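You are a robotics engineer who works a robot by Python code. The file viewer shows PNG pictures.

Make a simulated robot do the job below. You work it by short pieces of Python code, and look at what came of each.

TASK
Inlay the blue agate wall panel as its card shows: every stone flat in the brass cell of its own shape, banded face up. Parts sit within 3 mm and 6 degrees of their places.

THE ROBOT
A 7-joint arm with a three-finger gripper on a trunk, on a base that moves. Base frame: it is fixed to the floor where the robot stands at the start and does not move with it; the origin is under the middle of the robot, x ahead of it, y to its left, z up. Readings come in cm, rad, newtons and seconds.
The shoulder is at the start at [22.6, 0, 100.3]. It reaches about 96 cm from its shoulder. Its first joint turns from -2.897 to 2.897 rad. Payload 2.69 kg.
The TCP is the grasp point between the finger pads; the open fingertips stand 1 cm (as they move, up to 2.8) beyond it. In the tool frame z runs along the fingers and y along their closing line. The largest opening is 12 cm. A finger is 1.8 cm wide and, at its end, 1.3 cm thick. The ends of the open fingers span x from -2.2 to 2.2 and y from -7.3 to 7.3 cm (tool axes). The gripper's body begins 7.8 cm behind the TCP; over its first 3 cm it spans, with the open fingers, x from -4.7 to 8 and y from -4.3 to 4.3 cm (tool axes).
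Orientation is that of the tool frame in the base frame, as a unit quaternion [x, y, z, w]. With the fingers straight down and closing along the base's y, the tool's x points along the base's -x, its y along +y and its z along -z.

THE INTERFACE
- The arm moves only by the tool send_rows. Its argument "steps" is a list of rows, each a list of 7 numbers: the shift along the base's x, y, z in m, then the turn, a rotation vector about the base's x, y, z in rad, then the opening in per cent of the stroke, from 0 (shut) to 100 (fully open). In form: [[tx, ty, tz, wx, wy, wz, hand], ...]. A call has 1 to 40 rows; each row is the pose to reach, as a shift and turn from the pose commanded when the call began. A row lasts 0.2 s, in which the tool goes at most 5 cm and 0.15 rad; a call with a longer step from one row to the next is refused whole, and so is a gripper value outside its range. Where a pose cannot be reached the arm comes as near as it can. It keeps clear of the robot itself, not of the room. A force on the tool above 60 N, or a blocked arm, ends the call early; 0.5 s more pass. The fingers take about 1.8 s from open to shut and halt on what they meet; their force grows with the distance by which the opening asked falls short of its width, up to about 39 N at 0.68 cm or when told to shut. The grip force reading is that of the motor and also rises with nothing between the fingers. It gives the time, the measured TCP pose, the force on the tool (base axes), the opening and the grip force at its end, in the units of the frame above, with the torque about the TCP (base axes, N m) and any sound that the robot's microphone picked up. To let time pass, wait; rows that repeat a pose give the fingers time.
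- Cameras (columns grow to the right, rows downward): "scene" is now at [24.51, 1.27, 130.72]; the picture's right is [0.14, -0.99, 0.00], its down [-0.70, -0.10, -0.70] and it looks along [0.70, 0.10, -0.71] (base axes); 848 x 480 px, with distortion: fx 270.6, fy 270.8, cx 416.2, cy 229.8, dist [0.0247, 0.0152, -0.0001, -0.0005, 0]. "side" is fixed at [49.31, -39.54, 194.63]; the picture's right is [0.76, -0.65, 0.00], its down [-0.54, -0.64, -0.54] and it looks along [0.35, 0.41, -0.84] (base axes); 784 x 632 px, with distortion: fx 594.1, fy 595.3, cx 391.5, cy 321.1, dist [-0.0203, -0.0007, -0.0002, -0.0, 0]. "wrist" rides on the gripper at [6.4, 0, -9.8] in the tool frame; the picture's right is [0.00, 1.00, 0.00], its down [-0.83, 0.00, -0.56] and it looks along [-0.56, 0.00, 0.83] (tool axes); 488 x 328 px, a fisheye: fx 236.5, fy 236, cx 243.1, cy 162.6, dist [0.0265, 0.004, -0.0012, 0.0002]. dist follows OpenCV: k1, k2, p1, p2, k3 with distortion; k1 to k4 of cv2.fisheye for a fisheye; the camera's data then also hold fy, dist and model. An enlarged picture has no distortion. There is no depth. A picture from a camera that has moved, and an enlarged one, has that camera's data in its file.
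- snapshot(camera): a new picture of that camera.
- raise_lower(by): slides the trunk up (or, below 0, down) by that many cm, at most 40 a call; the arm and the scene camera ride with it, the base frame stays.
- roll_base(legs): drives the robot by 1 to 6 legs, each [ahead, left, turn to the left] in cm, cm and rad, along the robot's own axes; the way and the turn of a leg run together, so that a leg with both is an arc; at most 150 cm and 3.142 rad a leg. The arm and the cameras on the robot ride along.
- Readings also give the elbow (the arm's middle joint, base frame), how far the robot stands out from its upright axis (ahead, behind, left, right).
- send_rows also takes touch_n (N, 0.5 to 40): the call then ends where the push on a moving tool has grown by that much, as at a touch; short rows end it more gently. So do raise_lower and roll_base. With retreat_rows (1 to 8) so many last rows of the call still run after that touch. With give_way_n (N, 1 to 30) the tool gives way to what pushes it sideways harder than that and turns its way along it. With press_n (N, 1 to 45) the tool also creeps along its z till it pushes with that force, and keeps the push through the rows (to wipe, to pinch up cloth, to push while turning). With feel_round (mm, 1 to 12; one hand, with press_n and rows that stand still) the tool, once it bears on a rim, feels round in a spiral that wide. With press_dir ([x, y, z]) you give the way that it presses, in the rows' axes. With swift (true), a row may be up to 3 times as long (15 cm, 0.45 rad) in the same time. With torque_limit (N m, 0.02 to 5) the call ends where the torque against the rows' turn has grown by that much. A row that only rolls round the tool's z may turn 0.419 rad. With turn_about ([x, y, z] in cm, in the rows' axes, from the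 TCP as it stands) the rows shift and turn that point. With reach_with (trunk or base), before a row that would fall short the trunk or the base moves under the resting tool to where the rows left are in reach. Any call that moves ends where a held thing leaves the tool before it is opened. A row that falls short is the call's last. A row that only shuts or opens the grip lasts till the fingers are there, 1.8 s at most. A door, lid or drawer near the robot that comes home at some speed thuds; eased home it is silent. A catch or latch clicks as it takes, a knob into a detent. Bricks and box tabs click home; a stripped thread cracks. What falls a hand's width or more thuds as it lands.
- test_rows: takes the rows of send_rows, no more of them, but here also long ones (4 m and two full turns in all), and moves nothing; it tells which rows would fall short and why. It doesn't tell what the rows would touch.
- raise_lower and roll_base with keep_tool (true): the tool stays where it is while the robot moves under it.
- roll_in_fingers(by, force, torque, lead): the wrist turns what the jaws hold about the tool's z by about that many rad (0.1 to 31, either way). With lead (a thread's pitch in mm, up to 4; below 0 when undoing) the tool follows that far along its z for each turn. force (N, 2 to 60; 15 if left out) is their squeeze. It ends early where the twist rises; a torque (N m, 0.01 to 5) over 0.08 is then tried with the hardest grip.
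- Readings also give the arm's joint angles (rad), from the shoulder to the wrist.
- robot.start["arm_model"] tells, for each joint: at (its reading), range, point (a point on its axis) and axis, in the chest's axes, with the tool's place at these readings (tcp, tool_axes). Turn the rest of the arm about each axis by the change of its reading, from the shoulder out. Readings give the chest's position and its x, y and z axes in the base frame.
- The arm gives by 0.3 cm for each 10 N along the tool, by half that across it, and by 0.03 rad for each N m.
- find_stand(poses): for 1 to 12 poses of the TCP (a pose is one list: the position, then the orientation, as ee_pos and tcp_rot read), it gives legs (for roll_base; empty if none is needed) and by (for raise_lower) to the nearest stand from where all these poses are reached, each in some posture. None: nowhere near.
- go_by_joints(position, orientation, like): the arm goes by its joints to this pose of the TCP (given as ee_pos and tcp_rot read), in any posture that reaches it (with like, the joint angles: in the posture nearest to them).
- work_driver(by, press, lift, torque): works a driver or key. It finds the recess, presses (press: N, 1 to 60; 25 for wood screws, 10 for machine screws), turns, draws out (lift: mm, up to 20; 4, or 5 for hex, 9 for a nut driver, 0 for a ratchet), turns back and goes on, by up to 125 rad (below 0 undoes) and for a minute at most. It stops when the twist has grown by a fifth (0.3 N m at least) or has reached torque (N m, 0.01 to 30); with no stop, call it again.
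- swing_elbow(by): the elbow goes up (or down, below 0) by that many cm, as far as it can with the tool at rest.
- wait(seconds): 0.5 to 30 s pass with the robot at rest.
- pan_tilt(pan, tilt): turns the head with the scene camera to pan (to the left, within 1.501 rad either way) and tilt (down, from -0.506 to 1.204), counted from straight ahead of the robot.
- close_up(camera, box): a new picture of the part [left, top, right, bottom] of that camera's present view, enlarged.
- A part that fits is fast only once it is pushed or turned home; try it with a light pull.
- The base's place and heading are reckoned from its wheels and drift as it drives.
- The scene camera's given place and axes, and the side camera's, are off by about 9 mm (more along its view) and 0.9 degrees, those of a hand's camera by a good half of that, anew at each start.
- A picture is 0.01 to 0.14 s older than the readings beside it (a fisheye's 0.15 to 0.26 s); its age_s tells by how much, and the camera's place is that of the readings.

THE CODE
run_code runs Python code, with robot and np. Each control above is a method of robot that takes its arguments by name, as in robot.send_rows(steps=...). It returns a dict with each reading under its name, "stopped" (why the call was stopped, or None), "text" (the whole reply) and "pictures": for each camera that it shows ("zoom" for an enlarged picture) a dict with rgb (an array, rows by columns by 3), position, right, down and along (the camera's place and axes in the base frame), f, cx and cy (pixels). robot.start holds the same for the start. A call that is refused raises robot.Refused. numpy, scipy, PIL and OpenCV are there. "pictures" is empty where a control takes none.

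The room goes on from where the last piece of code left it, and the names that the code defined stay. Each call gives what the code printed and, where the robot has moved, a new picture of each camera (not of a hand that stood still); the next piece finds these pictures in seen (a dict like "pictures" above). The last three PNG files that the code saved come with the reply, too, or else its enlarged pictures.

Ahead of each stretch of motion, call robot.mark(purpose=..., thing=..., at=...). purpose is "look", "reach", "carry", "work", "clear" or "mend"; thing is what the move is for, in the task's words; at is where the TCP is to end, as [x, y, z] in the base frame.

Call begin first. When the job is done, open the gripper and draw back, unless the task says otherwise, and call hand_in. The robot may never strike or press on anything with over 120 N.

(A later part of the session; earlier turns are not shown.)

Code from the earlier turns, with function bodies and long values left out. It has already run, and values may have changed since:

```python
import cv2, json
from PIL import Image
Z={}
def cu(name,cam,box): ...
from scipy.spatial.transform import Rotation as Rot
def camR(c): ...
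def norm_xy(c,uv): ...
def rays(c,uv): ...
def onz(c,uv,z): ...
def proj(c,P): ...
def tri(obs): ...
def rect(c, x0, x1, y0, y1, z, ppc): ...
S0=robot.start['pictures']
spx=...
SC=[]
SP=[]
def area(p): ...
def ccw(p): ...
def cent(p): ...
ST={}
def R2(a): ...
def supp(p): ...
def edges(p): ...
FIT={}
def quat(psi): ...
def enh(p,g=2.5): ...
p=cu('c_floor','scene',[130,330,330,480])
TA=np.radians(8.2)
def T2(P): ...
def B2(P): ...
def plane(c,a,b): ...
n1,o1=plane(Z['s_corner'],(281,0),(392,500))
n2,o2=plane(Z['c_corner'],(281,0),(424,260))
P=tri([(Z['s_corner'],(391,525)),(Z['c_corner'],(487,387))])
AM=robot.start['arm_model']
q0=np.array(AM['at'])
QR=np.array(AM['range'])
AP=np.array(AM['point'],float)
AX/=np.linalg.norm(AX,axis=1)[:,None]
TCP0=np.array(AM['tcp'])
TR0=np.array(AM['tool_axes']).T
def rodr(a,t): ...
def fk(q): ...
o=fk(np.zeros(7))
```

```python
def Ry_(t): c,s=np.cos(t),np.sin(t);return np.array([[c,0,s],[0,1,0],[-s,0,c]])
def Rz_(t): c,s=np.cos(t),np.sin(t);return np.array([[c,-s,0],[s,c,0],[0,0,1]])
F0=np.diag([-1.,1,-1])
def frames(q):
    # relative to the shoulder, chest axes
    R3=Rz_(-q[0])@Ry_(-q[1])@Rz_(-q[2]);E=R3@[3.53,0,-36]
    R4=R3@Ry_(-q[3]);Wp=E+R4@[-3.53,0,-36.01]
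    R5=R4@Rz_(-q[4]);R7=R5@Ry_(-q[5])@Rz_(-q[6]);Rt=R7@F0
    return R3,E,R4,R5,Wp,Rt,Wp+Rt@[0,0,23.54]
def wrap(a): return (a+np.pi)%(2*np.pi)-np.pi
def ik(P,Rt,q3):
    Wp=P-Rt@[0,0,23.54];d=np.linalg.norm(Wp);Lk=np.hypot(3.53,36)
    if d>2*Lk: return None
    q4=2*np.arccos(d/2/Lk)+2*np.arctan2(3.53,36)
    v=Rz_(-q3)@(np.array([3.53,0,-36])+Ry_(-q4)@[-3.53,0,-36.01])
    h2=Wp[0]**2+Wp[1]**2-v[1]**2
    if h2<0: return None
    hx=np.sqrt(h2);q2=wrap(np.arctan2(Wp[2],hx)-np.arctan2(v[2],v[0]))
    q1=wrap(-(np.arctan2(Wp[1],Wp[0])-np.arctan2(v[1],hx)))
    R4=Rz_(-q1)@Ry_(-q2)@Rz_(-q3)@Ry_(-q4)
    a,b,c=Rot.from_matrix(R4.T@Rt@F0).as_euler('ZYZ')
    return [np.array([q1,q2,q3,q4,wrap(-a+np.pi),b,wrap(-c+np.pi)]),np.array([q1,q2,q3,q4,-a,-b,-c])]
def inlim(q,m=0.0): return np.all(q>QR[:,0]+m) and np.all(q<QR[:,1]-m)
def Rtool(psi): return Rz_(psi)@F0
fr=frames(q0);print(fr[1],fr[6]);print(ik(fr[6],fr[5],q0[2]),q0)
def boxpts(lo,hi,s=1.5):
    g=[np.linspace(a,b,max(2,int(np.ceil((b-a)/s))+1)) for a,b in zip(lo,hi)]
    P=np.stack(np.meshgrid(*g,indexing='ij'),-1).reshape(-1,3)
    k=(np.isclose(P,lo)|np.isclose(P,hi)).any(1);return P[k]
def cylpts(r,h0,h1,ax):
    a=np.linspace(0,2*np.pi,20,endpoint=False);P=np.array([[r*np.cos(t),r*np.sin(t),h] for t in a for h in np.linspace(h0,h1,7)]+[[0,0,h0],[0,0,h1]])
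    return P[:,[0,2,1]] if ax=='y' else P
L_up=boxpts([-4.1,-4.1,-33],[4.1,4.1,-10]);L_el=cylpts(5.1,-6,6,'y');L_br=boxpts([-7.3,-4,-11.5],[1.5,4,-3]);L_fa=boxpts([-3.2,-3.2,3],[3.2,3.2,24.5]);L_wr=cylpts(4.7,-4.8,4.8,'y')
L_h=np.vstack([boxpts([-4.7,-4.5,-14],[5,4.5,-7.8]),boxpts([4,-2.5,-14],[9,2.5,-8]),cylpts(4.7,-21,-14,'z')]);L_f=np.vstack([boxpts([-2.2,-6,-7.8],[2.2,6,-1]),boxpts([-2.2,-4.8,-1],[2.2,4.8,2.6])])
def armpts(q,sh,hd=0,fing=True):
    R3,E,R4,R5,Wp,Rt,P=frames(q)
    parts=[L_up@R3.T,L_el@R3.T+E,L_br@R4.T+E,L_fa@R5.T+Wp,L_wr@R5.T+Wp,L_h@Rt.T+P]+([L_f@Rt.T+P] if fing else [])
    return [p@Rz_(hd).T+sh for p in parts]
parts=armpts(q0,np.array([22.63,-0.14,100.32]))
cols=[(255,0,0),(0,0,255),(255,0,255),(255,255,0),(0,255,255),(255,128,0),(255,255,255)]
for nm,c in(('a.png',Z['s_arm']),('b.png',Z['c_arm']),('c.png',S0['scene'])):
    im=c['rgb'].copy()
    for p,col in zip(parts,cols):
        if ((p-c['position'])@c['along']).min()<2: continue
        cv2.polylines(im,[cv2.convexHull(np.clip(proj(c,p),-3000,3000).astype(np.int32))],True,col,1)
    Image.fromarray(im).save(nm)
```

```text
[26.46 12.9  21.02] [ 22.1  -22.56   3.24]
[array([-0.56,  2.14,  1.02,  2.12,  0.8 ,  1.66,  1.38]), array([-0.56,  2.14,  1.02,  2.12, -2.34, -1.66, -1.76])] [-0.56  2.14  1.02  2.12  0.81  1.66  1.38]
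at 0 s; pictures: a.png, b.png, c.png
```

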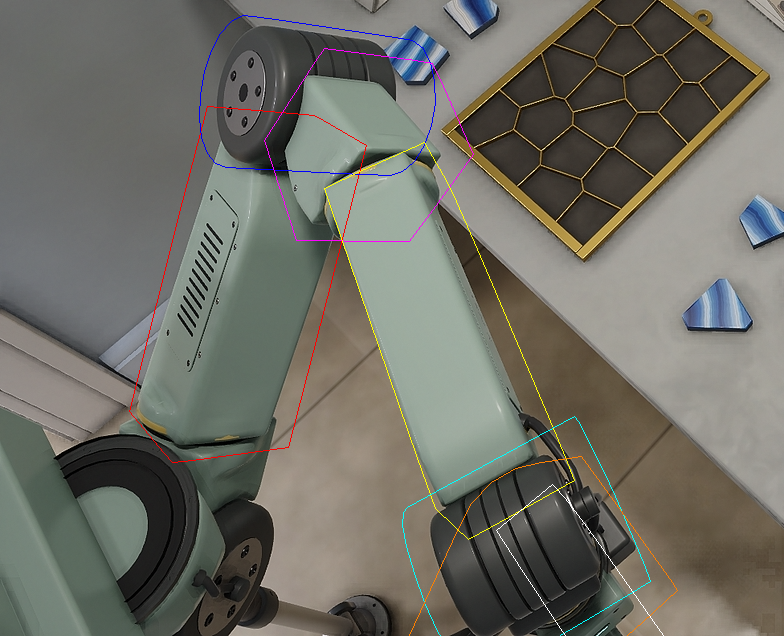

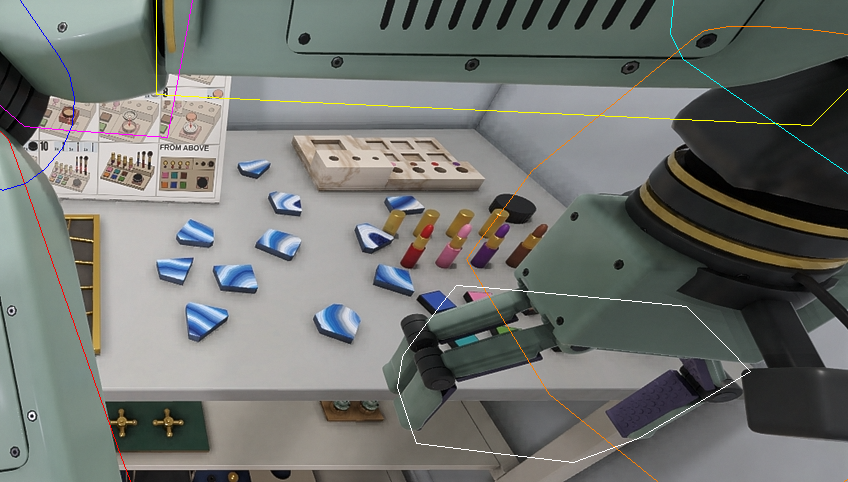

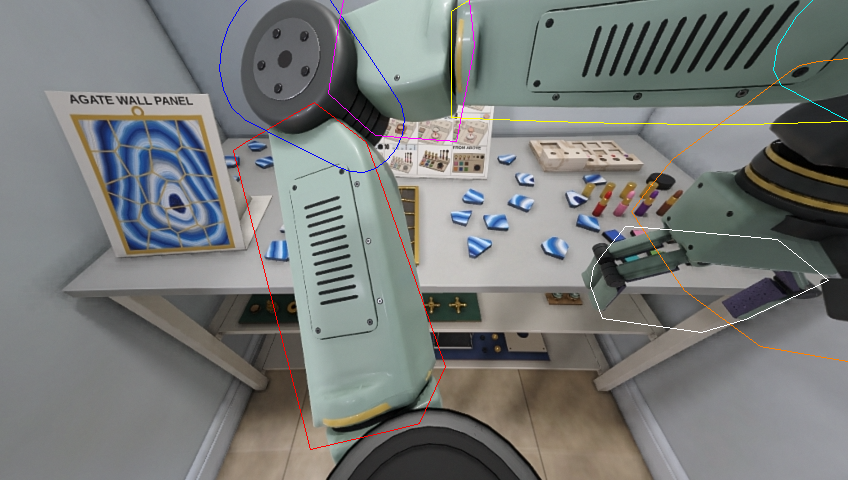

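```python
from scipy.spatial import cKDTree
L_up=boxpts([-3.6,-3.6,-33],[3.6,3.6,-10]);L_el=cylpts(4.7,-5.1,5.1,'y');L_br=boxpts([-7,-3.6,-11.5],[1,3.6,-3]);L_fa=boxpts([-3,-3,3],[3,3,24.5]);L_wr=cylpts(4.4,-4.6,4.6,'y')
def quadpts(a,b,c,d,s=0.8):
    a,b,c,d=map(np.array,(a,b,c,d));n=int(np.linalg.norm(b-a)/s)+2;m=int(np.linalg.norm(d-a)/s)+2
    u,v=np.meshgrid(np.linspace(0,1,n),np.linspace(0,1,m));u=u.ravel()[:,None];v=v.ravel()[:,None]
    return (a*(1-u)+b*u)*(1-v)+(d*(1-u)+c*u)*v
CARD1=np.vstack([quadpts((58.9,45.1,84),(53.1,69.6,84),(68.5,74,111.2),(74.4,48.9,111.2)),quadpts((77,53,84),(73,70,84),(64,68,101),(68,51,101))])
CARD2=np.vstack([quadpts((90.5,31.9,84),(94.3,-8.9,84),(109.9,-7.5,109.5),(105.2,33.3,110.1)),quadpts((109,31,84),(113,-6,84),(104,-6,100),(100,31,100))])
KT=cKDTree(np.vstack([CARD1,CARD2]))
def clear(q,sh,hd=0,arm_only=False):
    parts=armpts(q,sh,hd)
    A=np.vstack(parts[:5] if arm_only else parts);At=T2(A)
    return KT.query(A)[0].min(),min(65-At[:,0].max(),76-At[:,1].max())
for side in(-1,1):
  for sx,sy in [(-5,22),(-5,28),(-5,34),(-5,40),(-5,44),(-9,34),(-9,40)]:
    sh=B2([sx,sy,103.5])[0];s=''
    for i in range(6):
        P=np.array([*SP[i][:2],87.2]);b=(-9,0,0)
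        for q3 in np.arange(1.0,2.55,0.1):
            so=ik(P-sh,Rtool(TA),side*q3)
            if so is None: continue
            q=so[0]
            if not(QR[1,0]<q[1]<QR[1,1]-0.02): continue
            c=clear(q,sh,0,True)
            if c[0]>b[0]: b=(c[0],q3,q[1])
        s+=' | %d: %.1f q3 %.1f'%(i,b[0],b[1])
    print(side,sx,sy,s)
```

```text
-1 -5 22  | 0: -9.0 q3 0.0 | 1: 7.2 q3 1.2 | 2: 12.7 q3 2.2 | 3: 8.6 q3 2.5 | 4: 12.3 q3 1.8 | 5: 5.9 q3 1.5
-1 -5 28  | 0: 6.4 q3 1.3 | 1: 8.7 q3 1.2 | 2: 13.0 q3 2.1 | 3: 8.9 q3 2.4 | 4: 12.2 q3 1.7 | 5: 5.9 q3 1.4
-1 -5 34  | 0: 7.7 q3 1.3 | 1: 8.6 q3 1.3 | 2: 12.7 q3 1.9 | 3: 9.2 q3 2.3 | 4: 11.8 q3 1.6 | 5: 5.8 q3 1.3
-1 -5 40  | 0: 6.5 q3 1.5 | 1: 7.4 q3 1.4 | 2: 12.2 q3 1.8 | 3: 10.1 q3 2.3 | 4: 11.2 q3 1.4 | 5: 5.6 q3 1.2
-1 -5 44  | 0: 5.2 q3 1.5 | 1: 6.2 q3 2.0 | 2: 11.4 q3 1.7 | 3: 10.2 q3 2.3 | 4: 10.3 q3 1.4 | 5: 5.5 q3 1.2
-1 -9 34  | 0: 0.9 q3 1.2 | 1: 5.6 q3 1.2 | 2: 11.3 q3 1.6 | 3: 10.1 q3 2.4 | 4: 10.6 q3 1.2 | 5: 5.3 q3 1.1
-1 -9 40  | 0: 2.1 q3 1.2 | 1: 5.4 q3 1.3 | 2: 10.8 q3 1.4 | 3: 9.8 q3 2.1 | 4: 10.0 q3 1.1 | 5: 5.2 q3 1.1
1 -5 22  | 0: -9.0 q3 0.0 | 1: 1.9 q3 2.5 | 2: 2.8 q3 2.5 | 3: 4.6 q3 2.5 | 4: 3.1 q3 2.1 | 5: 0.7 q3 1.9
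1 -5 28  | 0: 0.3 q3 2.5 | 1: 3.4 q3 2.3 | 2: 3.9 q3 2.4 | 3: 2.9 q3 2.4 | 4: 3.1 q3 2.0 | 5: 0.4 q3 1.8
1 -5 34  | 0: 2.4 q3 2.5 | 1: 3.5 q3 2.1 | 2: 3.4 q3 2.2 | 3: 2.4 q3 2.3 | 4: 2.8 q3 1.9 | 5: 0.4 q3 1.7
1 -5 40  | 0: 3.2 q3 2.4 | 1: 3.5 q3 2.0 | 2: 3.8 q3 2.2 | 3: 2.4 q3 2.3 | 4: 3.4 q3 1.9 | 5: 0.3 q3 1.7
1 -5 44  | 0: 2.9 q3 2.3 | 1: 3.7 q3 2.0 | 2: 2.4 q3 2.1 | 3: 2.5 q3 2.3 | 4: 3.2 q3 1.9 | 5: 0.4 q3 1.5
1 -9 34  | 0: 0.3 q3 2.1 | 1: 4.1 q3 2.4 | 2: 3.1 q3 2.5 | 3: 1.2 q3 2.5 | 4: 3.7 q3 2.1 | 5: 0.4 q3 1.8
1 -9 40  | 0: 1.3 q3 2.5 | 1: 4.0 q3 2.2 | 2: 4.3 q3 2.5 | 3: 1.2 q3 2.5 | 4: 3.5 q3 2.0 | 5: 0.4 q3 1.8
at 0 s; pictures: none, as the robot has not moved
```

```python
p=cu('w_r2','wrist',[325,115,405,195]);Image.fromarray(cv2.resize(np.clip(p['rgb']*2.0,0,255).astype(np.uint8),None,fx=2,fy=2,interpolation=cv2.INTER_CUBIC)).save('a.png')
p=cu('w_l2','wrist',[75,125,145,195]);Image.fromarray(cv2.resize(np.clip(p['rgb']*2.0,0,255).astype(np.uint8),None,fx=2,fy=2,interpolation=cv2.INTER_CUBIC)).save('b.png')
print({k:v for k,v in p.items() if k!='rgb'})
def span(p,s):
    # y range of polygon p (x,y) at abscissa s
    ys=[]
    for a,b in zip(p,np.roll(p,-1,0)):
        if (a[0]-s)*(b[0]-s)<=0 and a[0]!=b[0]: ys.append((a[1]+(s-a[0])/(b[0]-a[0])*(b[1]-a[1]),(b[1]-a[1])/(b[0]-a[0])))
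    return ys
def grasps(poly,hw=0.75):
    c=cent(poly);p0=poly-c;t,n,L=edges(p0);out=[]
    for k in range(len(p0)):
        if L[k]<2.4: continue
        ey=n[k];ex=np.array([ey[1],-ey[0]]);p=np.c_[p0@ex,p0@ey]
        lo,hi=sorted((p[k,0],p[(k+1)%len(p),0]));top=p[k,1];bst=None
        for s0 in np.arange(-2,2.01,0.05):
            cand=[(v[1],v[0],0.0) for v in p if abs(v[0]-s0)<=hw]
            for s in(s0-hw,s0+hw):
                ys=span(p,s)
                if ys: y,sl=min(ys);cand.append((y,s,sl))
            if not cand: continue
            y,sv,sl=min(cand);ang=np.degrees(np.arctan(sl))
            if abs(ang)>14: continue
            m=min(min(hi,s0+2.0)-max(sv,s0+0.55),min(sv,s0-0.55)-max(lo,s0-2.0))
            # keep a sharp vertex away from the pad's border
            pen=0
            if ang==0:
                side=np.sign(sv-s0);ys=span(p,sv-side*0.2) if side else None
                a2=abs(np.degrees(np.arctan(min(ys)[1]))) if ys else 0
                if a2>14: pen=2*max(0,abs(sv-s0)-0.2)
            sc=min(m,1.2)-0.35*abs(s0)-0.03*abs(ang)-pen
            if bst is None or sc>bst['sc']: bst=dict(k=k,sc=sc,m=m,s0=s0,sv=sv-s0,ang=ang,w=top-y,off=ex*s0+ey*(top+y)/2,psi=wrap(np.arctan2(ey[1],ey[0])-np.pi/2))
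        if bst and bst['m']>0.3: out.append(bst)
    return sorted(out,key=lambda g:-g['sc'])
G={i:grasps(ST[i]) for i in range(20)}
for i in range(20):
    print(i,'rot %.0f'%np.degrees(wrap(FIT[i][2])),' | '.join('k%d sc%.2f m%.1f s0 %.1f a%.0f w%.1f psi%.0f'%(g['k'],g['sc'],g['m'],g['s0'],g['ang'],g['w'],np.degrees(g['psi'])) for g in G[i]))
```

```text
w_r2 4.54 times; it has an f, cx and cy of its own 1073.4 -386.3 285.5 (488, 488, 3)
w_l2 4.98 times; it has an f, cx and cy of its own 1177.5 1003.6 259.6 (488, 488, 3)
{'position': array([ 38.29, -22.57, 113.32]), 'right': array([-0.,  1., -0.]), 'down': array([0.83, 0.  , 0.56]), 'along': array([ 0.56,  0.  , -0.83]), 'f': 1177.5, 'cx': 1003.6, 'cy': 259.6, 'age_s': 0.18}
0 rot 119 k4 sc0.94 m1.4 s0 0.8 a0 w4.4 psi-110 | k3 sc0.68 m0.8 s0 -0.3 a2 w6.0 psi159 | k0 sc0.61 m0.8 s0 0.3 a-2 w6.0 psi-20
1 rot -17 k4 sc1.15 m1.2 s0 -0.1 a0 w5.6 psi-76 | k3 sc0.67 m0.9 s0 0.7 a0 w5.2 psi-148 | k0 sc0.64 m0.7 s0 0.0 a0 w5.8 psi78
2 rot 55 k0 sc1.11 m1.2 s0 0.0 a3 w3.9 psi44 | k3 sc1.09 m1.2 s0 -0.0 a-3 w3.9 psi-133 | k4 sc0.97 m1.2 s0 -0.6 a0 w5.8 psi-67
3 rot 78 k2 sc1.18 m1.2 s0 0.0 a1 w4.9 psi106 | k4 sc1.18 m1.2 s0 0.0 a-1 w4.9 psi-73 | k3 sc1.06 m1.3 s0 0.4 a0 w5.4 psi-159 | k0 sc0.73 m1.2 s0 0.2 a13 w5.3 psi8
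4 rot -49 k2 sc0.98 m1.2 s0 0.0 a7 w4.9 psi-46 | k4 sc0.98 m1.2 s0 0.0 a-7 w4.9 psi64 | k0 sc0.96 m1.2 s0 -0.0 a-7 w4.9 psi141 | k1 sc0.95 m1.2 s0 0.1 a7 w4.9 psi-123
5 rot -174 k1 sc1.03 m1.2 s0 0.0 a-6 w5.3 psi8 | k0 sc0.59 m1.0 s0 -1.1 a0 w4.5 psi-88 | k4 sc0.45 m0.7 s0 -0.3 a6 w5.3 psi-178
6 rot 175 k0 sc0.95 m1.4 s0 0.7 a0 w5.4 psi-57 | k3 sc0.90 m1.3 s0 -0.8 a0 w4.4 psi-166 | k1 sc0.79 m1.2 s0 0.0 a-14 w4.2 psi28
7 rot -85 k3 sc1.17 m1.2 s0 0.0 a1 w5.1 psi3 | k4 sc1.08 m1.2 s0 0.0 a4 w4.4 psi93 | k2 sc0.99 m1.2 s0 -0.2 a-4 w4.4 psi-83 | k0 sc0.96 m1.1 s0 0.3 a-1 w5.1 psi-176
8 rot -179 k0 sc0.86 m1.2 s0 0.0 a-11 w5.2 psi-79 | k2 sc0.86 m1.2 s0 0.0 a11 w5.2 psi90 | k1 sc0.83 m1.2 s0 0.0 a12 w6.1 psi8 | k4 sc0.83 m1.2 s0 0.0 a-12 w6.1 psi-160
9 rot -66 k3 sc1.15 m1.4 s0 -0.1 a0 w5.4 psi-26 | k2 sc0.53 m0.9 s0 -0.9 a0 w5.3 psi-117 | k5 sc0.52 m0.9 s0 0.9 a0 w5.3 psi89 | k1 sc0.26 m0.5 s0 0.7 a0 w5.6 psi-179
10 rot 86 k2 sc1.10 m1.4 s0 -0.3 a0 w4.8 psi165 | k3 sc1.04 m1.4 s0 0.5 a0 w4.6 psi-77
11 rot -2 k2 sc0.95 m1.2 s0 0.0 a8 w5.3 psi-173 | k4 sc0.90 m1.2 s0 0.2 a-8 w5.3 psi15 | k0 sc0.88 m1.2 s0 0.0 a11 w4.6 psi90 | k3 sc0.88 m1.2 s0 0.0 a-11 w4.6 psi-79
12 rot -68 k0 sc1.20 m1.4 s0 0.0 a0 w4.8 psi139 | k2 sc1.20 m1.4 s0 0.0 a0 w5.5 psi-99 | k4 sc1.09 m1.3 s0 0.3 a0 w5.3 psi6
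13 rot -140 k5 sc0.99 m1.2 s0 0.0 a-7 w5.4 psi155 | k2 sc0.98 m1.2 s0 0.0 a7 w5.4 psi-32 | k3 sc0.84 m1.2 s0 0.0 a12 w5.0 psi62 | k1 sc0.84 m1.2 s0 0.0 a-12 w5.0 psi-106
14 rot -135 k1 sc1.08 m1.4 s0 -0.3 a0 w4.4 psi-69 | k4 sc0.57 m0.8 s0 0.7 a0 w4.6 psi149 | k2 sc0.16 m0.3 s0 0.5 a0 w5.9 psi13
15 rot 108 k4 sc0.91 m1.2 s0 0.0 a10 w4.9 psi-102 | k2 sc0.79 m1.2 s0 -0.3 a-10 w4.8 psi87 | k1 sc0.29 m0.7 s0 1.1 a0 w4.9 psi11
16 rot -24 k1 sc1.20 m1.4 s0 0.0 a0 w5.1 psi129 | k5 sc1.20 m1.4 s0 0.0 a0 w4.8 psi1 | k3 sc0.70 m0.9 s0 0.6 a0 w5.5 psi-134
17 rot 81 k1 sc1.07 m1.2 s0 0.0 a-4 w3.8 psi108 | k3 sc1.07 m1.2 s0 0.0 a4 w3.8 psi-76 | k0 sc1.04 m1.2 s0 -0.4 a0 w5.2 psi5 | k2 sc0.68 m1.1 s0 -0.1 a-13 w5.1 psi-163
18 rot 119 k2 sc1.04 m1.3 s0 0.5 a0 w4.7 psi174 | k1 sc1.01 m1.2 s0 0.0 a6 w3.9 psi69 | k3 sc0.95 m1.2 s0 -0.1 a-6 w3.9 psi-105 | k0 sc0.67 m1.1 s0 0.1 a14 w4.5 psi-20
19 rot 30 k1 sc1.18 m1.2 s0 -0.0 a0 w5.4 psi71 | k2 sc1.04 m1.2 s0 0.5 a0 w5.1 psi156 | k6 sc0.19 m0.5 s0 -0.8 a0 w5.3 psi-50
at 0 s; pictures: a.png, b.png
```

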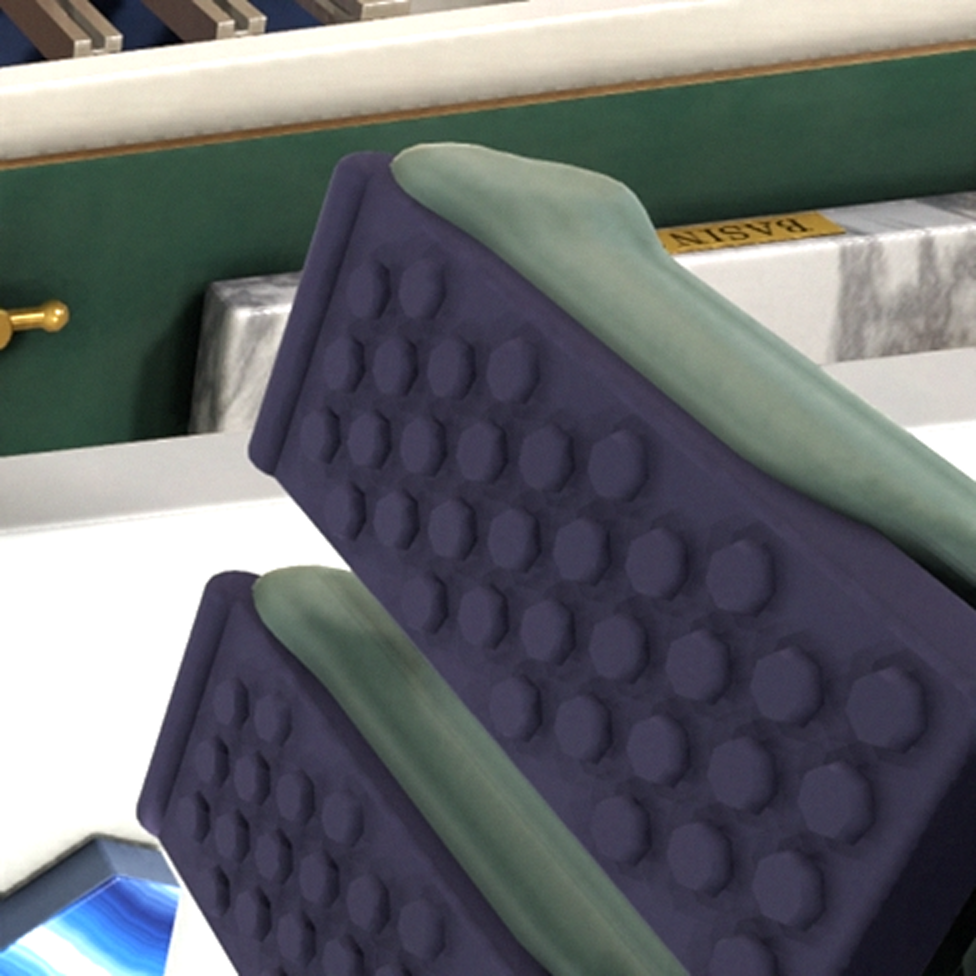

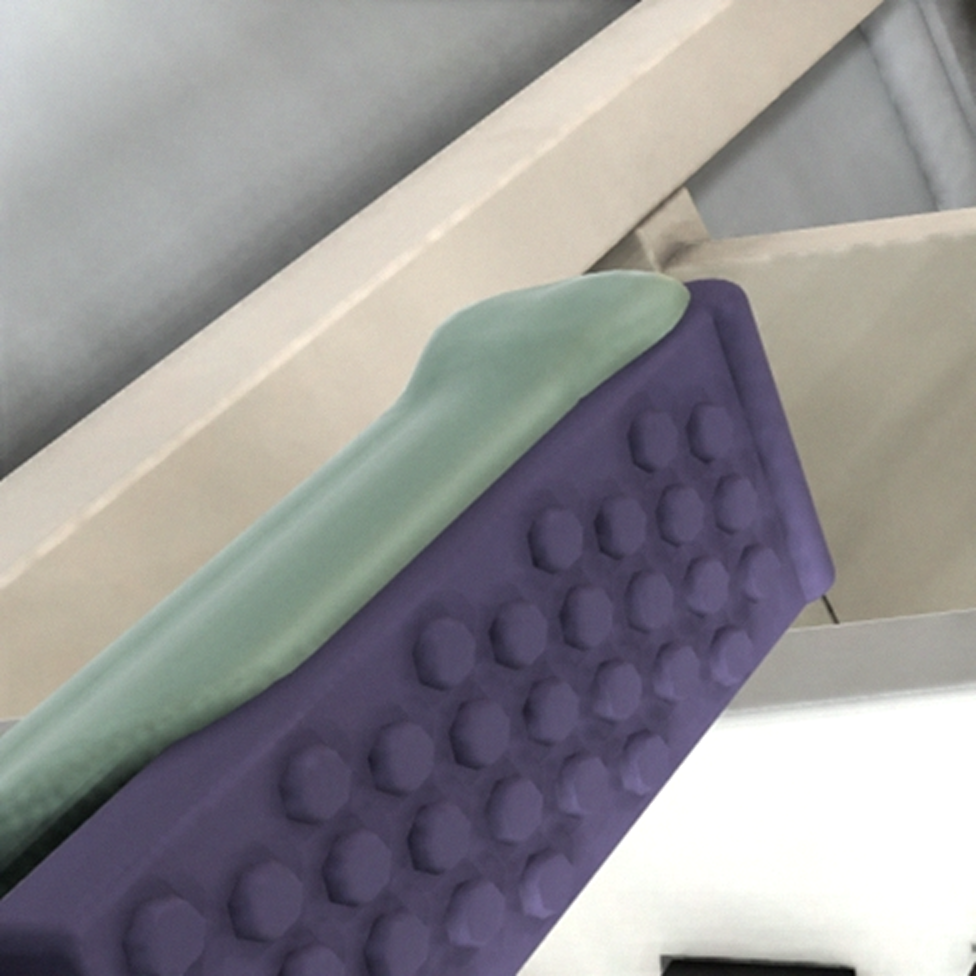

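```python
# wrist camera in the tool frame (nominal)
c0=S0['wrist'];Rt0=Rot.from_quat(robot.start['tcp_rot']).as_matrix()
print(Rt0.T@(c0['position']-robot.start['ee_pos']),np.round(camR(c0)@Rt0,4).tolist())
CP0=np.array([6.4,0,-9.8]);a_=np.arctan2(0.556,0.8312)
tipuv=[('w_r2',(346,160),(2.2,6,1)),('w_r2',(250,462),(0.4,6,1)),('w_r2',(211,577),(-0.4,6,1)),('w_r2',(138,820),(-2.2,6,1)),('w_l2',(742,290),(0.9,-6,1)),('w_l2',(834,590),(-0.9,-6,1))]
for n,uv,P in tipuv:
    d=rays(Z[n],(np.array(uv)-0.5)/2)[0];o=Z[n]['position'];d=Rt0.T@d;o=Rt0.T@(o-robot.start['ee_pos'])
    print(P,o+d*(P[2]-o[2])/d[2])
caps=[tri([(Z['s_r3'],a),(Z['c_r'],b)])[0] for a,b in(((533,256),(649,167)),((618,320),(722,166)),((705,388),(795,165)))];print(caps)
OBS=[(c[:2],1.0) for c in caps]+[(np.array([82.5,-36.2]),1.05),(np.array([83.3,-41.4]),1.05)]
shA=np.array([41.6,-6,103.3])
def solve(P,psi,sh,side,ez=118,hd=0):
    b=None
    for q3 in np.arange(0.6,2.5,0.05):
        so=ik(Rz_(-hd)@(P-sh),Rtool(psi-hd),side*q3)
        if so is None: continue
        q=so[0]
        if q[1]>QR[1,1]-0.03: continue
        e=abs(frames(q)[1][2]+sh[2]-ez)
        if b is None or e<b[0]: b=(e,q)
    return None if b is None else b[1]
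for i in range(6,20):
    print(i,solve(np.array([*cent(ST[i]),87.2]),0,shA,1),solve(np.array([*FIT[i][:2],87.6]),0,shA,1))
print(solve(np.array([72,18,87.6]),0.5,shA,1),solve(np.array([72,18,87.6]),0,shA,1))
```

```text
[ 6.46  0.01 -9.85] [[0.0046, 1.0, 0.0015], [-0.8312, 0.0047, -0.556], [-0.556, 0.0014, 0.8312]]
(2.2, 6, 1) [1.9  6.04 1.  ]
(0.4, 6, 1) [0.01 6.03 1.  ]
(-0.4, 6, 1) [-0.8   6.01  1.  ]
(-2.2, 6, 1) [-2.73  6.03  1.  ]
(0.9, -6, 1) [ 0.6  -6.57  1.  ]
(-0.9, -6, 1) [-1.31 -6.61  1.  ]
[array([ 89.22, -35.26,  88.31]), array([ 90.01, -40.32,  88.4 ]), array([ 90.71, -45.36,  88.51])]
6 [-1.42  2.03  2.05  1.25  0.96  1.32 -2.78] [-1.73  2.03  1.7   1.89  1.17  1.32  3.06]
7 [-1.91  2.    1.75  1.75  1.16  1.33 -2.89] [-1.57  2.    1.75  1.72  1.16  1.35  3.07]
8 [-2.14  2.03  1.7   1.92  1.17  1.31 -2.83] [-1.71  1.94  1.5   2.27  1.24  1.39  2.6 ]
9 [-1.05  2.03  1.65  2.04  1.19  1.31  2.23] [-1.67  1.99  1.65  1.95  1.2   1.35  2.92]
10 [-1.31  1.95  1.5   2.31  1.24  1.37  2.16] [-1.99  2.02  1.6   2.12  1.19  1.32  3.07]
11 [-1.06  1.96  1.5   2.32  1.23  1.36  1.91] [-1.53  1.99  1.7   1.81  1.19  1.36  2.93]
12 [-1.34  1.86  1.35  2.59  1.23  1.43  1.89] [-1.87  1.97  1.6   2.05  1.22  1.36  3.  ]
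13 [-0.74  2.    1.65  2.    1.2   1.33  1.95] [-1.86  1.99  1.45  2.42  1.2   1.34  2.6 ]
14 [-0.26  2.06  2.25  1.08  0.8   1.3   2.61] [-1.82  2.03  1.6   2.13  1.19  1.31  2.89]
15 [-0.5   2.02  1.85  1.57  1.1   1.32  2.19] [-1.99  2.05  1.5   2.37  1.18  1.28  2.81]
16 [-0.31  2.02  1.8   1.67  1.13  1.32  1.88] [-1.84  2.02  1.55  2.24  1.19  1.31  2.79]
17 [0.12 2.06 2.25 1.09 0.8  1.29 2.22] [-1.41  1.99  1.65  1.95  1.2   1.35  2.66]
18 [-0.36  1.98  1.65  1.95  1.22  1.36  1.61] [-1.98  1.87  1.35  2.56  1.22  1.44  2.55]
19 [-0.68  2.02  1.5   2.37  1.2   1.3   1.49] [-2.02  1.93  1.5   2.26  1.24  1.4   2.92]
[-1.8   1.97  1.55  2.18  1.22  1.36  2.29] [-1.8   1.97  1.55  2.18  1.22  1.36  2.79]
at 0 s; pictures: none, as the robot has not moved
```

```python
def rectp(x0,x1,y0,y1): return np.array([[x0,y0],[x1,y0],[x1,y1],[x0,y1]],float)
def pdist(A,B):
    # separation of two convex polygons (negative: overlap)
    b=-9e9
    for P,Q in((A,B),(B,A)):
        t,n,L=edges(ccw(P));P=ccw(P)
        b=max(b,max((Q@n[k]).min()-P[k]@n[k] for k in range(len(P))))
    return b
def fing(c,psi,w,gap,th=1.3):
    ex=-np.array([np.cos(psi),np.sin(psi)]);ey=np.array([-np.sin(psi),np.cos(psi)])
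    return [ccw(c+r[:,:1]*ex+r[:,1:]*ey) for r in(rectp(-2.2,2.2,w/2,w/2+gap+th),rectp(-.9,.9,-w/2-gap-th,-w/2))]
def circ(c,r): a=np.linspace(0,2*np.pi,16,endpoint=False);return c+r*np.c_[np.cos(a),np.sin(a)]
OB=[circ(c,r) for c,r in OBS]
OB.append(ccw(onz(Z['s_r3'],[(339,456),(397,486),(376,543),(315,514)],84.6)[:,:2]))
OB.append(ccw(onz(S0['side'],[(547,441),(681,535),(720,470),(596,390)],84)[:,:2]))
OB.append(ccw(onz(Z['s_far'],[(392,504),(545,640),(770,470),(605,358)],84.5)[:,:2]))
for uv,r in(((402,420),1.7),((485,378),1.1),((555,349),0.6)): OB.append(circ(onz(Z['s_far'],uv,86)[0,:2],r))
OB.append(ccw(np.array([(58.9,45.1),(78.1,49.4),(72.3,73.9),(53.1,69.6)])))
PL={i:(ST[i]-cent(ST[i]))@R2(FIT[i][2]).T+FIT[i][:2] for i in range(20)}
shB=B2([-5,40,103.3])[0]
OPT={}
for i in range(20):
    sh,side=(shA,1) if i>=6 else (shB,-1);OPT[i]=[]
    for g in G[i]:
        if g['sc']<0.55: continue
        cp=cent(ST[i])+g['off'];rot=wrap(FIT[i][2]);cq=FIT[i][:2]+R2(rot)@g['off']
        f=fing(cp,g['psi'],g['w'],0.6,1.6)
        g['cl']=min(pdist(a,b) for a in f for b in OB)
        g['near']=[j for j in range(20) if j!=i and min(pdist(a,ST[j]) for a in f)<0.4]
        f=fing(cq,g['psi']+rot,g['w'],0.3)
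        g['over']=[j for j in range(20) if j!=i and min(pdist(a,PL[j]) for a in f)<0.1]
        qa=solve(np.array([*cp,87.2]),g['psi'],sh,side,118 if i>=6 else 114);qb=solve(np.array([*cq,87.6]),g['psi']+rot,sh if i>=6 else B2([-14,40,103.3])[0],side)
        g['qa'],g['qb']=qa[6],qb[6];g['cp'],g['cq']=cp,cq
        g['hc']=clear(qa,sh)
        print(i,'k%d sc%.2f w%.1f psi %4.0f -> %4.0f q7 %5.2f -> %5.2f cl %.1f hc %.1f %.1f'%(g['k'],g['sc'],g['w'],np.degrees(g['psi']),np.degrees(wrap(g['psi']+rot)),qa[6],qb[6],g['cl'],*g['hc']),g['near'],g['over'])
        OPT[i].append(g)
```

```text
0 k4 sc0.94 w4.4 psi -110 ->    9 q7 -0.23 -> -2.63 cl 13.5 hc 5.4 2.8 [] [2, 19]
0 k3 sc0.68 w6.0 psi  159 ->  -82 q7  1.32 -> -0.98 cl 11.4 hc 4.2 -0.7 [] [10, 19]
0 k0 sc0.61 w6.0 psi  -20 ->   99 q7 -1.86 ->  2.13 cl 11.5 hc 4.3 2.0 [] [2, 10]
1 k4 sc1.15 w5.6 psi  -76 ->  -94 q7 -0.51 -> -1.06 cl 13.1 hc 6.4 1.4 [] [3, 4, 14, 16]
1 k3 sc0.67 w5.2 psi -148 -> -166 q7  0.77 ->  0.19 cl 11.5 hc 6.4 4.4 [] [4, 8, 9, 14]
1 k0 sc0.64 w5.8 psi   78 ->   60 q7  3.08 ->  2.53 cl 12.9 hc 6.5 4.9 [] [3, 4, 9, 14, 16]
2 k0 sc1.11 w3.9 psi   44 ->   99 q7 -2.98 ->  1.94 cl 4.6 hc 12.1 3.4 [] [19]
2 k3 sc1.09 w3.9 psi -133 ->  -78 q7  0.11 -> -1.26 cl 3.6 hc 12.1 1.2 [] [0, 15, 19]
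2 k4 sc0.97 w5.8 psi  -67 ->  -12 q7 -1.03 -> -2.45 cl 2.8 hc 11.8 4.0 [] [0, 5, 19]
3 k2 sc1.18 w4.9 psi  106 -> -176 q7  2.01 ->  0.30 cl -0.5 hc 7.9 0.8 [] [4, 11, 17]
3 k4 sc1.18 w4.9 psi  -73 ->    5 q7 -1.14 -> -2.85 cl -0.4 hc 7.9 0.8 [] [11, 17]
3 k3 sc1.06 w5.4 psi -159 ->  -81 q7  0.37 -> -1.36 cl 2.3 hc 8.1 -1.8 [] [1, 4]
3 k0 sc0.73 w5.3 psi    8 ->   86 q7 -2.56 ->  2.02 cl 2.4 hc 7.8 0.7 [] [1, 4]
4 k2 sc0.98 w4.9 psi  -46 ->  -95 q7 -1.13 -> -1.19 cl 2.0 hc 10.5 12.4 [] [8, 17]
4 k4 sc0.98 w4.9 psi   64 ->   15 q7 -3.05 -> -3.11 cl 4.0 hc 10.6 12.3 [] [1, 8]
4 k0 sc0.96 w4.9 psi  141 ->   92 q7  1.88 ->  1.82 cl 0.9 hc 10.6 10.7 [] [8, 17]
4 k1 sc0.95 w4.9 psi -123 -> -172 q7  0.22 ->  0.16 cl 2.3 hc 10.5 11.0 [] [1]
5 k1 sc1.03 w5.3 psi    8 -> -166 q7 -1.73 ->  0.11 cl 5.5 hc 4.0 8.9 [] [2, 13, 18]
5 k0 sc0.59 w4.5 psi  -88 ->   98 q7 -0.04 ->  1.72 cl 2.8 hc 2.5 4.3 [] [13, 15, 18]
6 k0 sc0.95 w5.4 psi  -57 ->  118 q7 -1.81 ->  1.02 cl 1.5 hc 5.3 26.4 [] [7, 12]
6 k3 sc0.90 w4.4 psi -166 ->    9 q7  0.15 ->  2.88 cl 3.2 hc 5.0 22.6 [] [9]
6 k1 sc0.79 w4.2 psi   28 -> -158 q7  3.02 -> -0.47 cl 4.3 hc 5.0 26.7 [] [9]
7 k3 sc1.17 w5.1 psi    3 ->  -82 q7 -2.94 -> -1.78 cl 3.7 hc 2.6 34.0 [] [6]
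7 k4 sc1.08 w4.4 psi   93 ->    9 q7  1.76 ->  2.92 cl 5.9 hc 4.0 35.1 [] [11]
7 k2 sc0.99 w4.4 psi  -83 -> -167 q7 -1.45 -> -0.29 cl 6.5 hc 0.2 30.8 [] [9, 11]
7 k0 sc0.96 w5.1 psi -176 ->   99 q7  0.19 ->  1.35 cl 3.9 hc 2.5 33.9 [] [6, 9]
8 k0 sc0.86 w5.2 psi  -79 ->  102 q7 -1.46 ->  0.81 cl 5.9 hc 4.3 30.9 [] [4, 13]
8 k2 sc0.86 w5.2 psi   90 ->  -89 q7  1.88 -> -2.13 cl 5.9 hc 5.0 34.7 [] [4, 13]
8 k1 sc0.83 w6.1 psi    8 -> -171 q7 -2.97 -> -0.69 cl 3.0 hc 2.6 34.1 [] [16]
8 k4 sc0.83 w6.1 psi -160 ->   21 q7 -0.04 ->  2.23 cl 2.6 hc 2.6 33.5 [] [16]
9 k3 sc1.15 w5.4 psi  -26 ->  -92 q7  2.67 -> -1.75 cl 22.7 hc 5.2 30.3 [] [11, 12, 14]
10 k2 sc1.10 w4.8 psi  165 -> -109 q7 -0.71 -> -1.29 cl 27.2 hc 12.4 34.6 [] [0, 12]
10 k3 sc1.04 w4.6 psi  -77 ->    9 q7 -2.80 ->  2.90 cl 26.3 hc 12.4 38.7 [] [12, 14, 19]
11 k2 sc0.95 w5.3 psi -173 -> -175 q7 -1.35 -> -0.29 cl 19.3 hc 14.2 37.1 [] [3, 7]
11 k4 sc0.90 w5.3 psi   15 ->   13 q7  1.65 ->  2.70 cl 18.5 hc 16.2 40.6 [] [3, 7, 9]
11 k0 sc0.88 w4.6 psi   90 ->   88 q7  0.34 ->  1.39 cl 20.3 hc 13.2 39.8 [] [9]
11 k3 sc0.88 w4.6 psi  -79 ->  -81 q7 -2.99 -> -1.94 cl 17.5 hc 13.5 40.2 [] [9]
12 k0 sc1.20 w4.8 psi  139 ->   71 q7 -0.43 ->  1.76 cl 26.1 hc 21.1 45.1 [] [6, 9, 10]
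12 k2 sc1.20 w5.5 psi  -99 -> -167 q7 -2.66 -> -0.36 cl 25.7 hc 21.5 43.8 [] [10, 14]
12 k4 sc1.09 w5.3 psi    6 ->  -62 q7  1.85 -> -2.21 cl 24.3 hc 24.4 45.7 [] [6, 9, 10, 19]
13 k5 sc0.99 w5.4 psi  155 ->   15 q7 -0.75 ->  2.34 cl 11.8 hc 8.2 29.7 [] [5, 15]
13 k2 sc0.98 w5.4 psi  -32 -> -172 q7  2.51 -> -0.67 cl 12.3 hc 8.3 32.1 [] [15, 18]
13 k3 sc0.84 w5.0 psi   62 ->  -78 q7  0.87 -> -2.31 cl 13.2 hc 10.6 32.1 [] [8, 18]
13 k1 sc0.84 w5.0 psi -106 ->  114 q7 -2.48 ->  0.62 cl 12.8 hc 9.7 32.3 [] [8, 18]
14 k1 sc1.08 w4.4 psi  -69 ->  156 q7 -2.50 ->  0.17 cl 8.3 hc 0.2 11.2 [] [6, 9, 12, 16]
14 k4 sc0.57 w4.6 psi  149 ->   14 q7 -0.00 ->  2.63 cl 6.2 hc 0.7 8.7 [] [1, 6, 9, 12, 16]
15 k4 sc0.91 w4.9 psi -102 ->    6 q7 -2.31 ->  2.66 cl 3.3 hc 3.8 21.8 [] [13, 19]
15 k2 sc0.79 w4.8 psi   87 -> -165 q7  0.66 -> -0.61 cl 5.0 hc 7.7 21.9 [] [5, 13, 19]
16 k1 sc1.20 w5.1 psi  129 ->  105 q7 -0.36 ->  0.95 cl 0.8 hc 18.0 30.0 [] [1, 14, 15]
16 k5 sc1.20 w4.8 psi    1 ->  -24 q7  1.87 -> -3.09 cl -0.4 hc 18.7 32.0 [] [8, 13, 14, 15]
16 k3 sc0.70 w5.5 psi -134 -> -158 q7 -2.08 -> -0.71 cl -2.0 hc 17.4 29.4 [] [8, 13, 14, 19]
17 k1 sc1.07 w3.8 psi  108 -> -171 q7  0.34 -> -0.64 cl 1.1 hc 24.8 22.4 [] [3]
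17 k3 sc1.07 w3.8 psi  -76 ->    5 q7 -2.73 ->  2.58 cl 1.2 hc 21.7 22.5 [] [3]
17 k0 sc1.04 w5.2 psi    5 ->   86 q7  2.11 ->  1.15 cl 3.2 hc 24.8 23.1 [] [4]
17 k2 sc0.68 w5.1 psi -163 ->  -82 q7 -1.22 -> -2.20 cl 2.5 hc 24.1 19.4 [] [3, 4]
18 k2 sc1.04 w4.7 psi  174 ->  -67 q7 -1.43 -> -2.57 cl -0.6 hc 22.6 37.3 [] [13]
18 k1 sc1.01 w3.9 psi   69 -> -172 q7  0.41 -> -0.72 cl 0.0 hc 25.5 38.4 [] [5]
18 k3 sc0.95 w3.9 psi -105 ->   14 q7 -2.84 ->  2.32 cl -0.5 hc 21.9 38.5 [] [5, 13]
18 k0 sc0.67 w4.5 psi  -20 ->   99 q7  1.95 ->  0.82 cl 0.1 hc 22.6 38.4 [] [5, 13]
19 k1 sc1.18 w5.4 psi   71 ->  102 q7  0.24 ->  1.18 cl 9.1 hc 23.9 42.4 [] [0, 2, 12, 14]
19 k2 sc1.04 w5.1 psi  156 -> -174 q7 -1.23 -> -0.32 cl 8.8 hc 23.4 43.0 [] [0, 2, 10, 15]
at 0 s; pictures: none, as the robot has not moved
```

```python
LOG=[];STATE={}
def note(r,tag=''):
    d={k:v for k,v in r.items() if k not in('pictures','text')};d['tag']=tag;LOG.append(d)
    STATE['r']=d;STATE['p']=np.array(r['ee_pos'],float);STATE['R']=Rot.from_quat(r['tcp_rot']).as_matrix()
    Rt=STATE['R'];STATE['psi']=np.arctan2(-Rt[0,1],Rt[1,1])
    print(tag,'t',r['clock'],'p',r['ee_pos'],'psi %.2f'%np.degrees(STATE['psi']),'tilt',np.degrees(Rt[:2,2]),'w',r['grip_width'],'gf',r['grasp_force'],'F',r['force'],'stop',r['stopped'])
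    print('   q',r['joint angles'],'elbow',r['elbow'],'chest',r['chest position'])
    return r
robot.mark(purpose='reach',thing='agate stone for the fourth row, second cell',at=[69.1,-23.5,87.3])
r=note(robot.roll_base(legs=[[17.4,-7.0,0.0]]),'drive')
print(r['text'])
```

```text
drive t 1.9 p [62.01, -29.54, 103.57] psi -0.00 tilt [0. 0.] w 11.99 gf 0.0 F [0.2, 0.3, 0.2] stop None
   q [-0.557, 2.143, 1.023, 2.119, 0.805, 1.663, 1.377] elbow [66.52, 5.97, 121.18] chest [29.96, -6.94, 100.23]
clock: 1.9
ee_pos: [62.01, -29.54, 103.57]
tcp_rot: [0.0, 1.0, 0.0, 0.0]
force: [0.2, 0.3, 0.2]
wrist_torque: [0.01, -0.02, 0.03]
grip_width: 11.99
grasp_force: 0.0
joint angles: [-0.557, 2.143, 1.023, 2.119, 0.805, 1.663, 1.377]
elbow: [66.52, 5.97, 121.18]
trunk travel left (down, up): [-58.0, 3.4]
robot x, y, heading: [17.32, -6.96, 0.002]
stands out: [56.3, 30.6, 30.6, 30.7]
chest position: [29.96, -6.94, 100.23]
chest axes: [[1.0, 0.0, 0.0003], [0.0, 1.0, -0.0001], [-0.0003, 0.0001, 1.0]]
head pan, tilt: [0.141, 0.791]
at 2 s; pictures: scene, wrist, side
```

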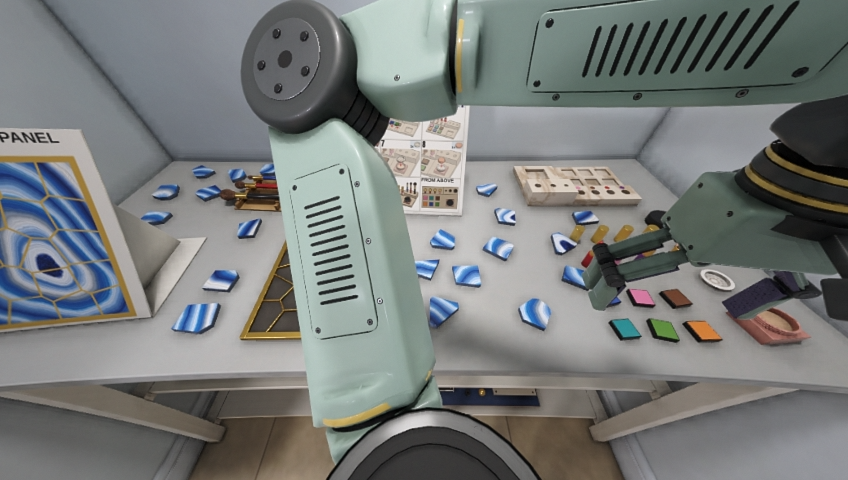

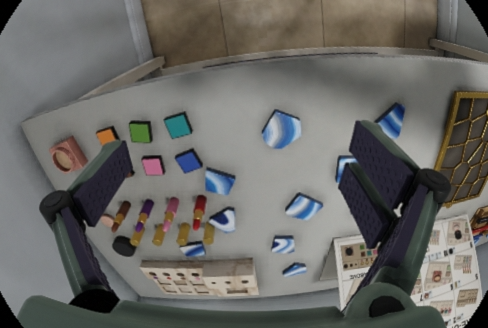

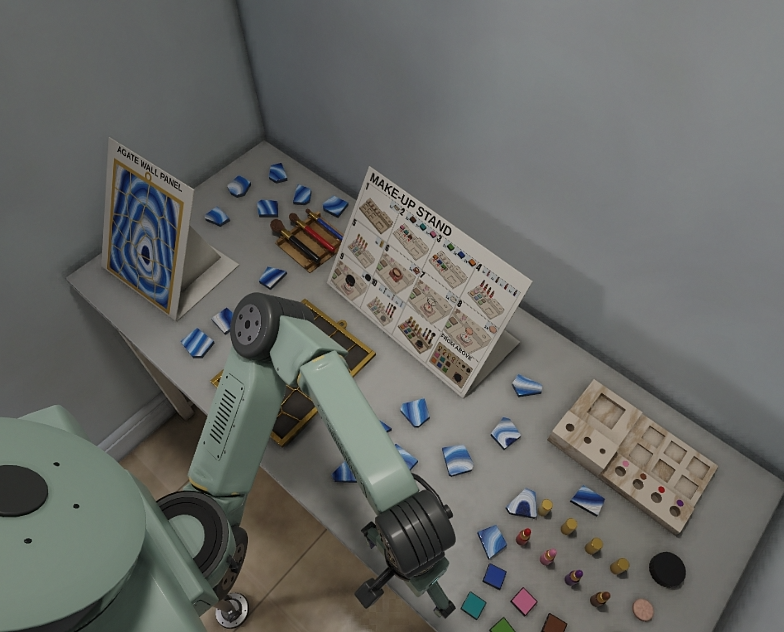

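```python
from scipy.ndimage import gaussian_filter,map_coordinates
from scipy.optimize import minimize
u,v=spx[8];SC[8]=robot.close_up(camera='side',box=[u-60,v-50,u+60,v+50])['pictures']['zoom']
t8=rect(SC[8],SP[8][0]-4.5,SP[8][0]+4.5,SP[8][1]-4.5,SP[8][1]+4.5,85,80).copy()
q=np.c_[(SP[8][1]+4.5-ST[8][:,1])*80,(SP[8][0]+4.5-ST[8][:,0])*80]
for k,a in enumerate(q): cv2.circle(t8,tuple(a.round().astype(int)),3,(255,0,0),1)
print(q);Image.fromarray(t8).save('a.png')
def grab(cam,pts=None,half=None,base=None):
    # enlarged picture around world points; keeps the tool's pose with it
    uv=proj(base,pts);H,W=base['rgb'].shape[:2]
    lo=np.maximum(uv.min(0)-4,0);hi=np.minimum(uv.max(0)+4,[W-1,H-1])
    p=robot.close_up(camera=cam,box=[int(lo[0]),int(lo[1]),int(hi[0])+1,int(hi[1])+1])['pictures']['zoom']
    p['tp']=STATE['p'].copy();p['tR']=STATE['R'].copy();p['cam']=cam
    return p
W1=dict(seen['wrist']);W1['tp']=STATE['p'].copy();W1['tR']=STATE['R'].copy()
def stone3(poly,z): return np.c_[poly,np.full(len(poly),z)]
PIC={}
tiles=[]
for i in(19,18,13,12,16,15,14,17):
    p=grab('wrist',stone3((ST[i]-cent(ST[i]))*1.7+cent(ST[i]),85),base=W1);PIC[(1,i)]=p
    im=p['rgb'].copy();cv2.polylines(im,[proj(p,stone3(ST[i],85)).round().astype(np.int32)],True,(255,0,0),1);tiles.append(cv2.resize(im,(360,360)))
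Image.fromarray(np.vstack([np.hstack(tiles[:4]),np.hstack(tiles[4:])])).save('b.png')
```

```text
[[498. 132.]
 [ 80. 216.]
 [128. 570.]
 [514. 570.]
 [614. 448.]]
at 2 s; pictures: a.png, b.png
```

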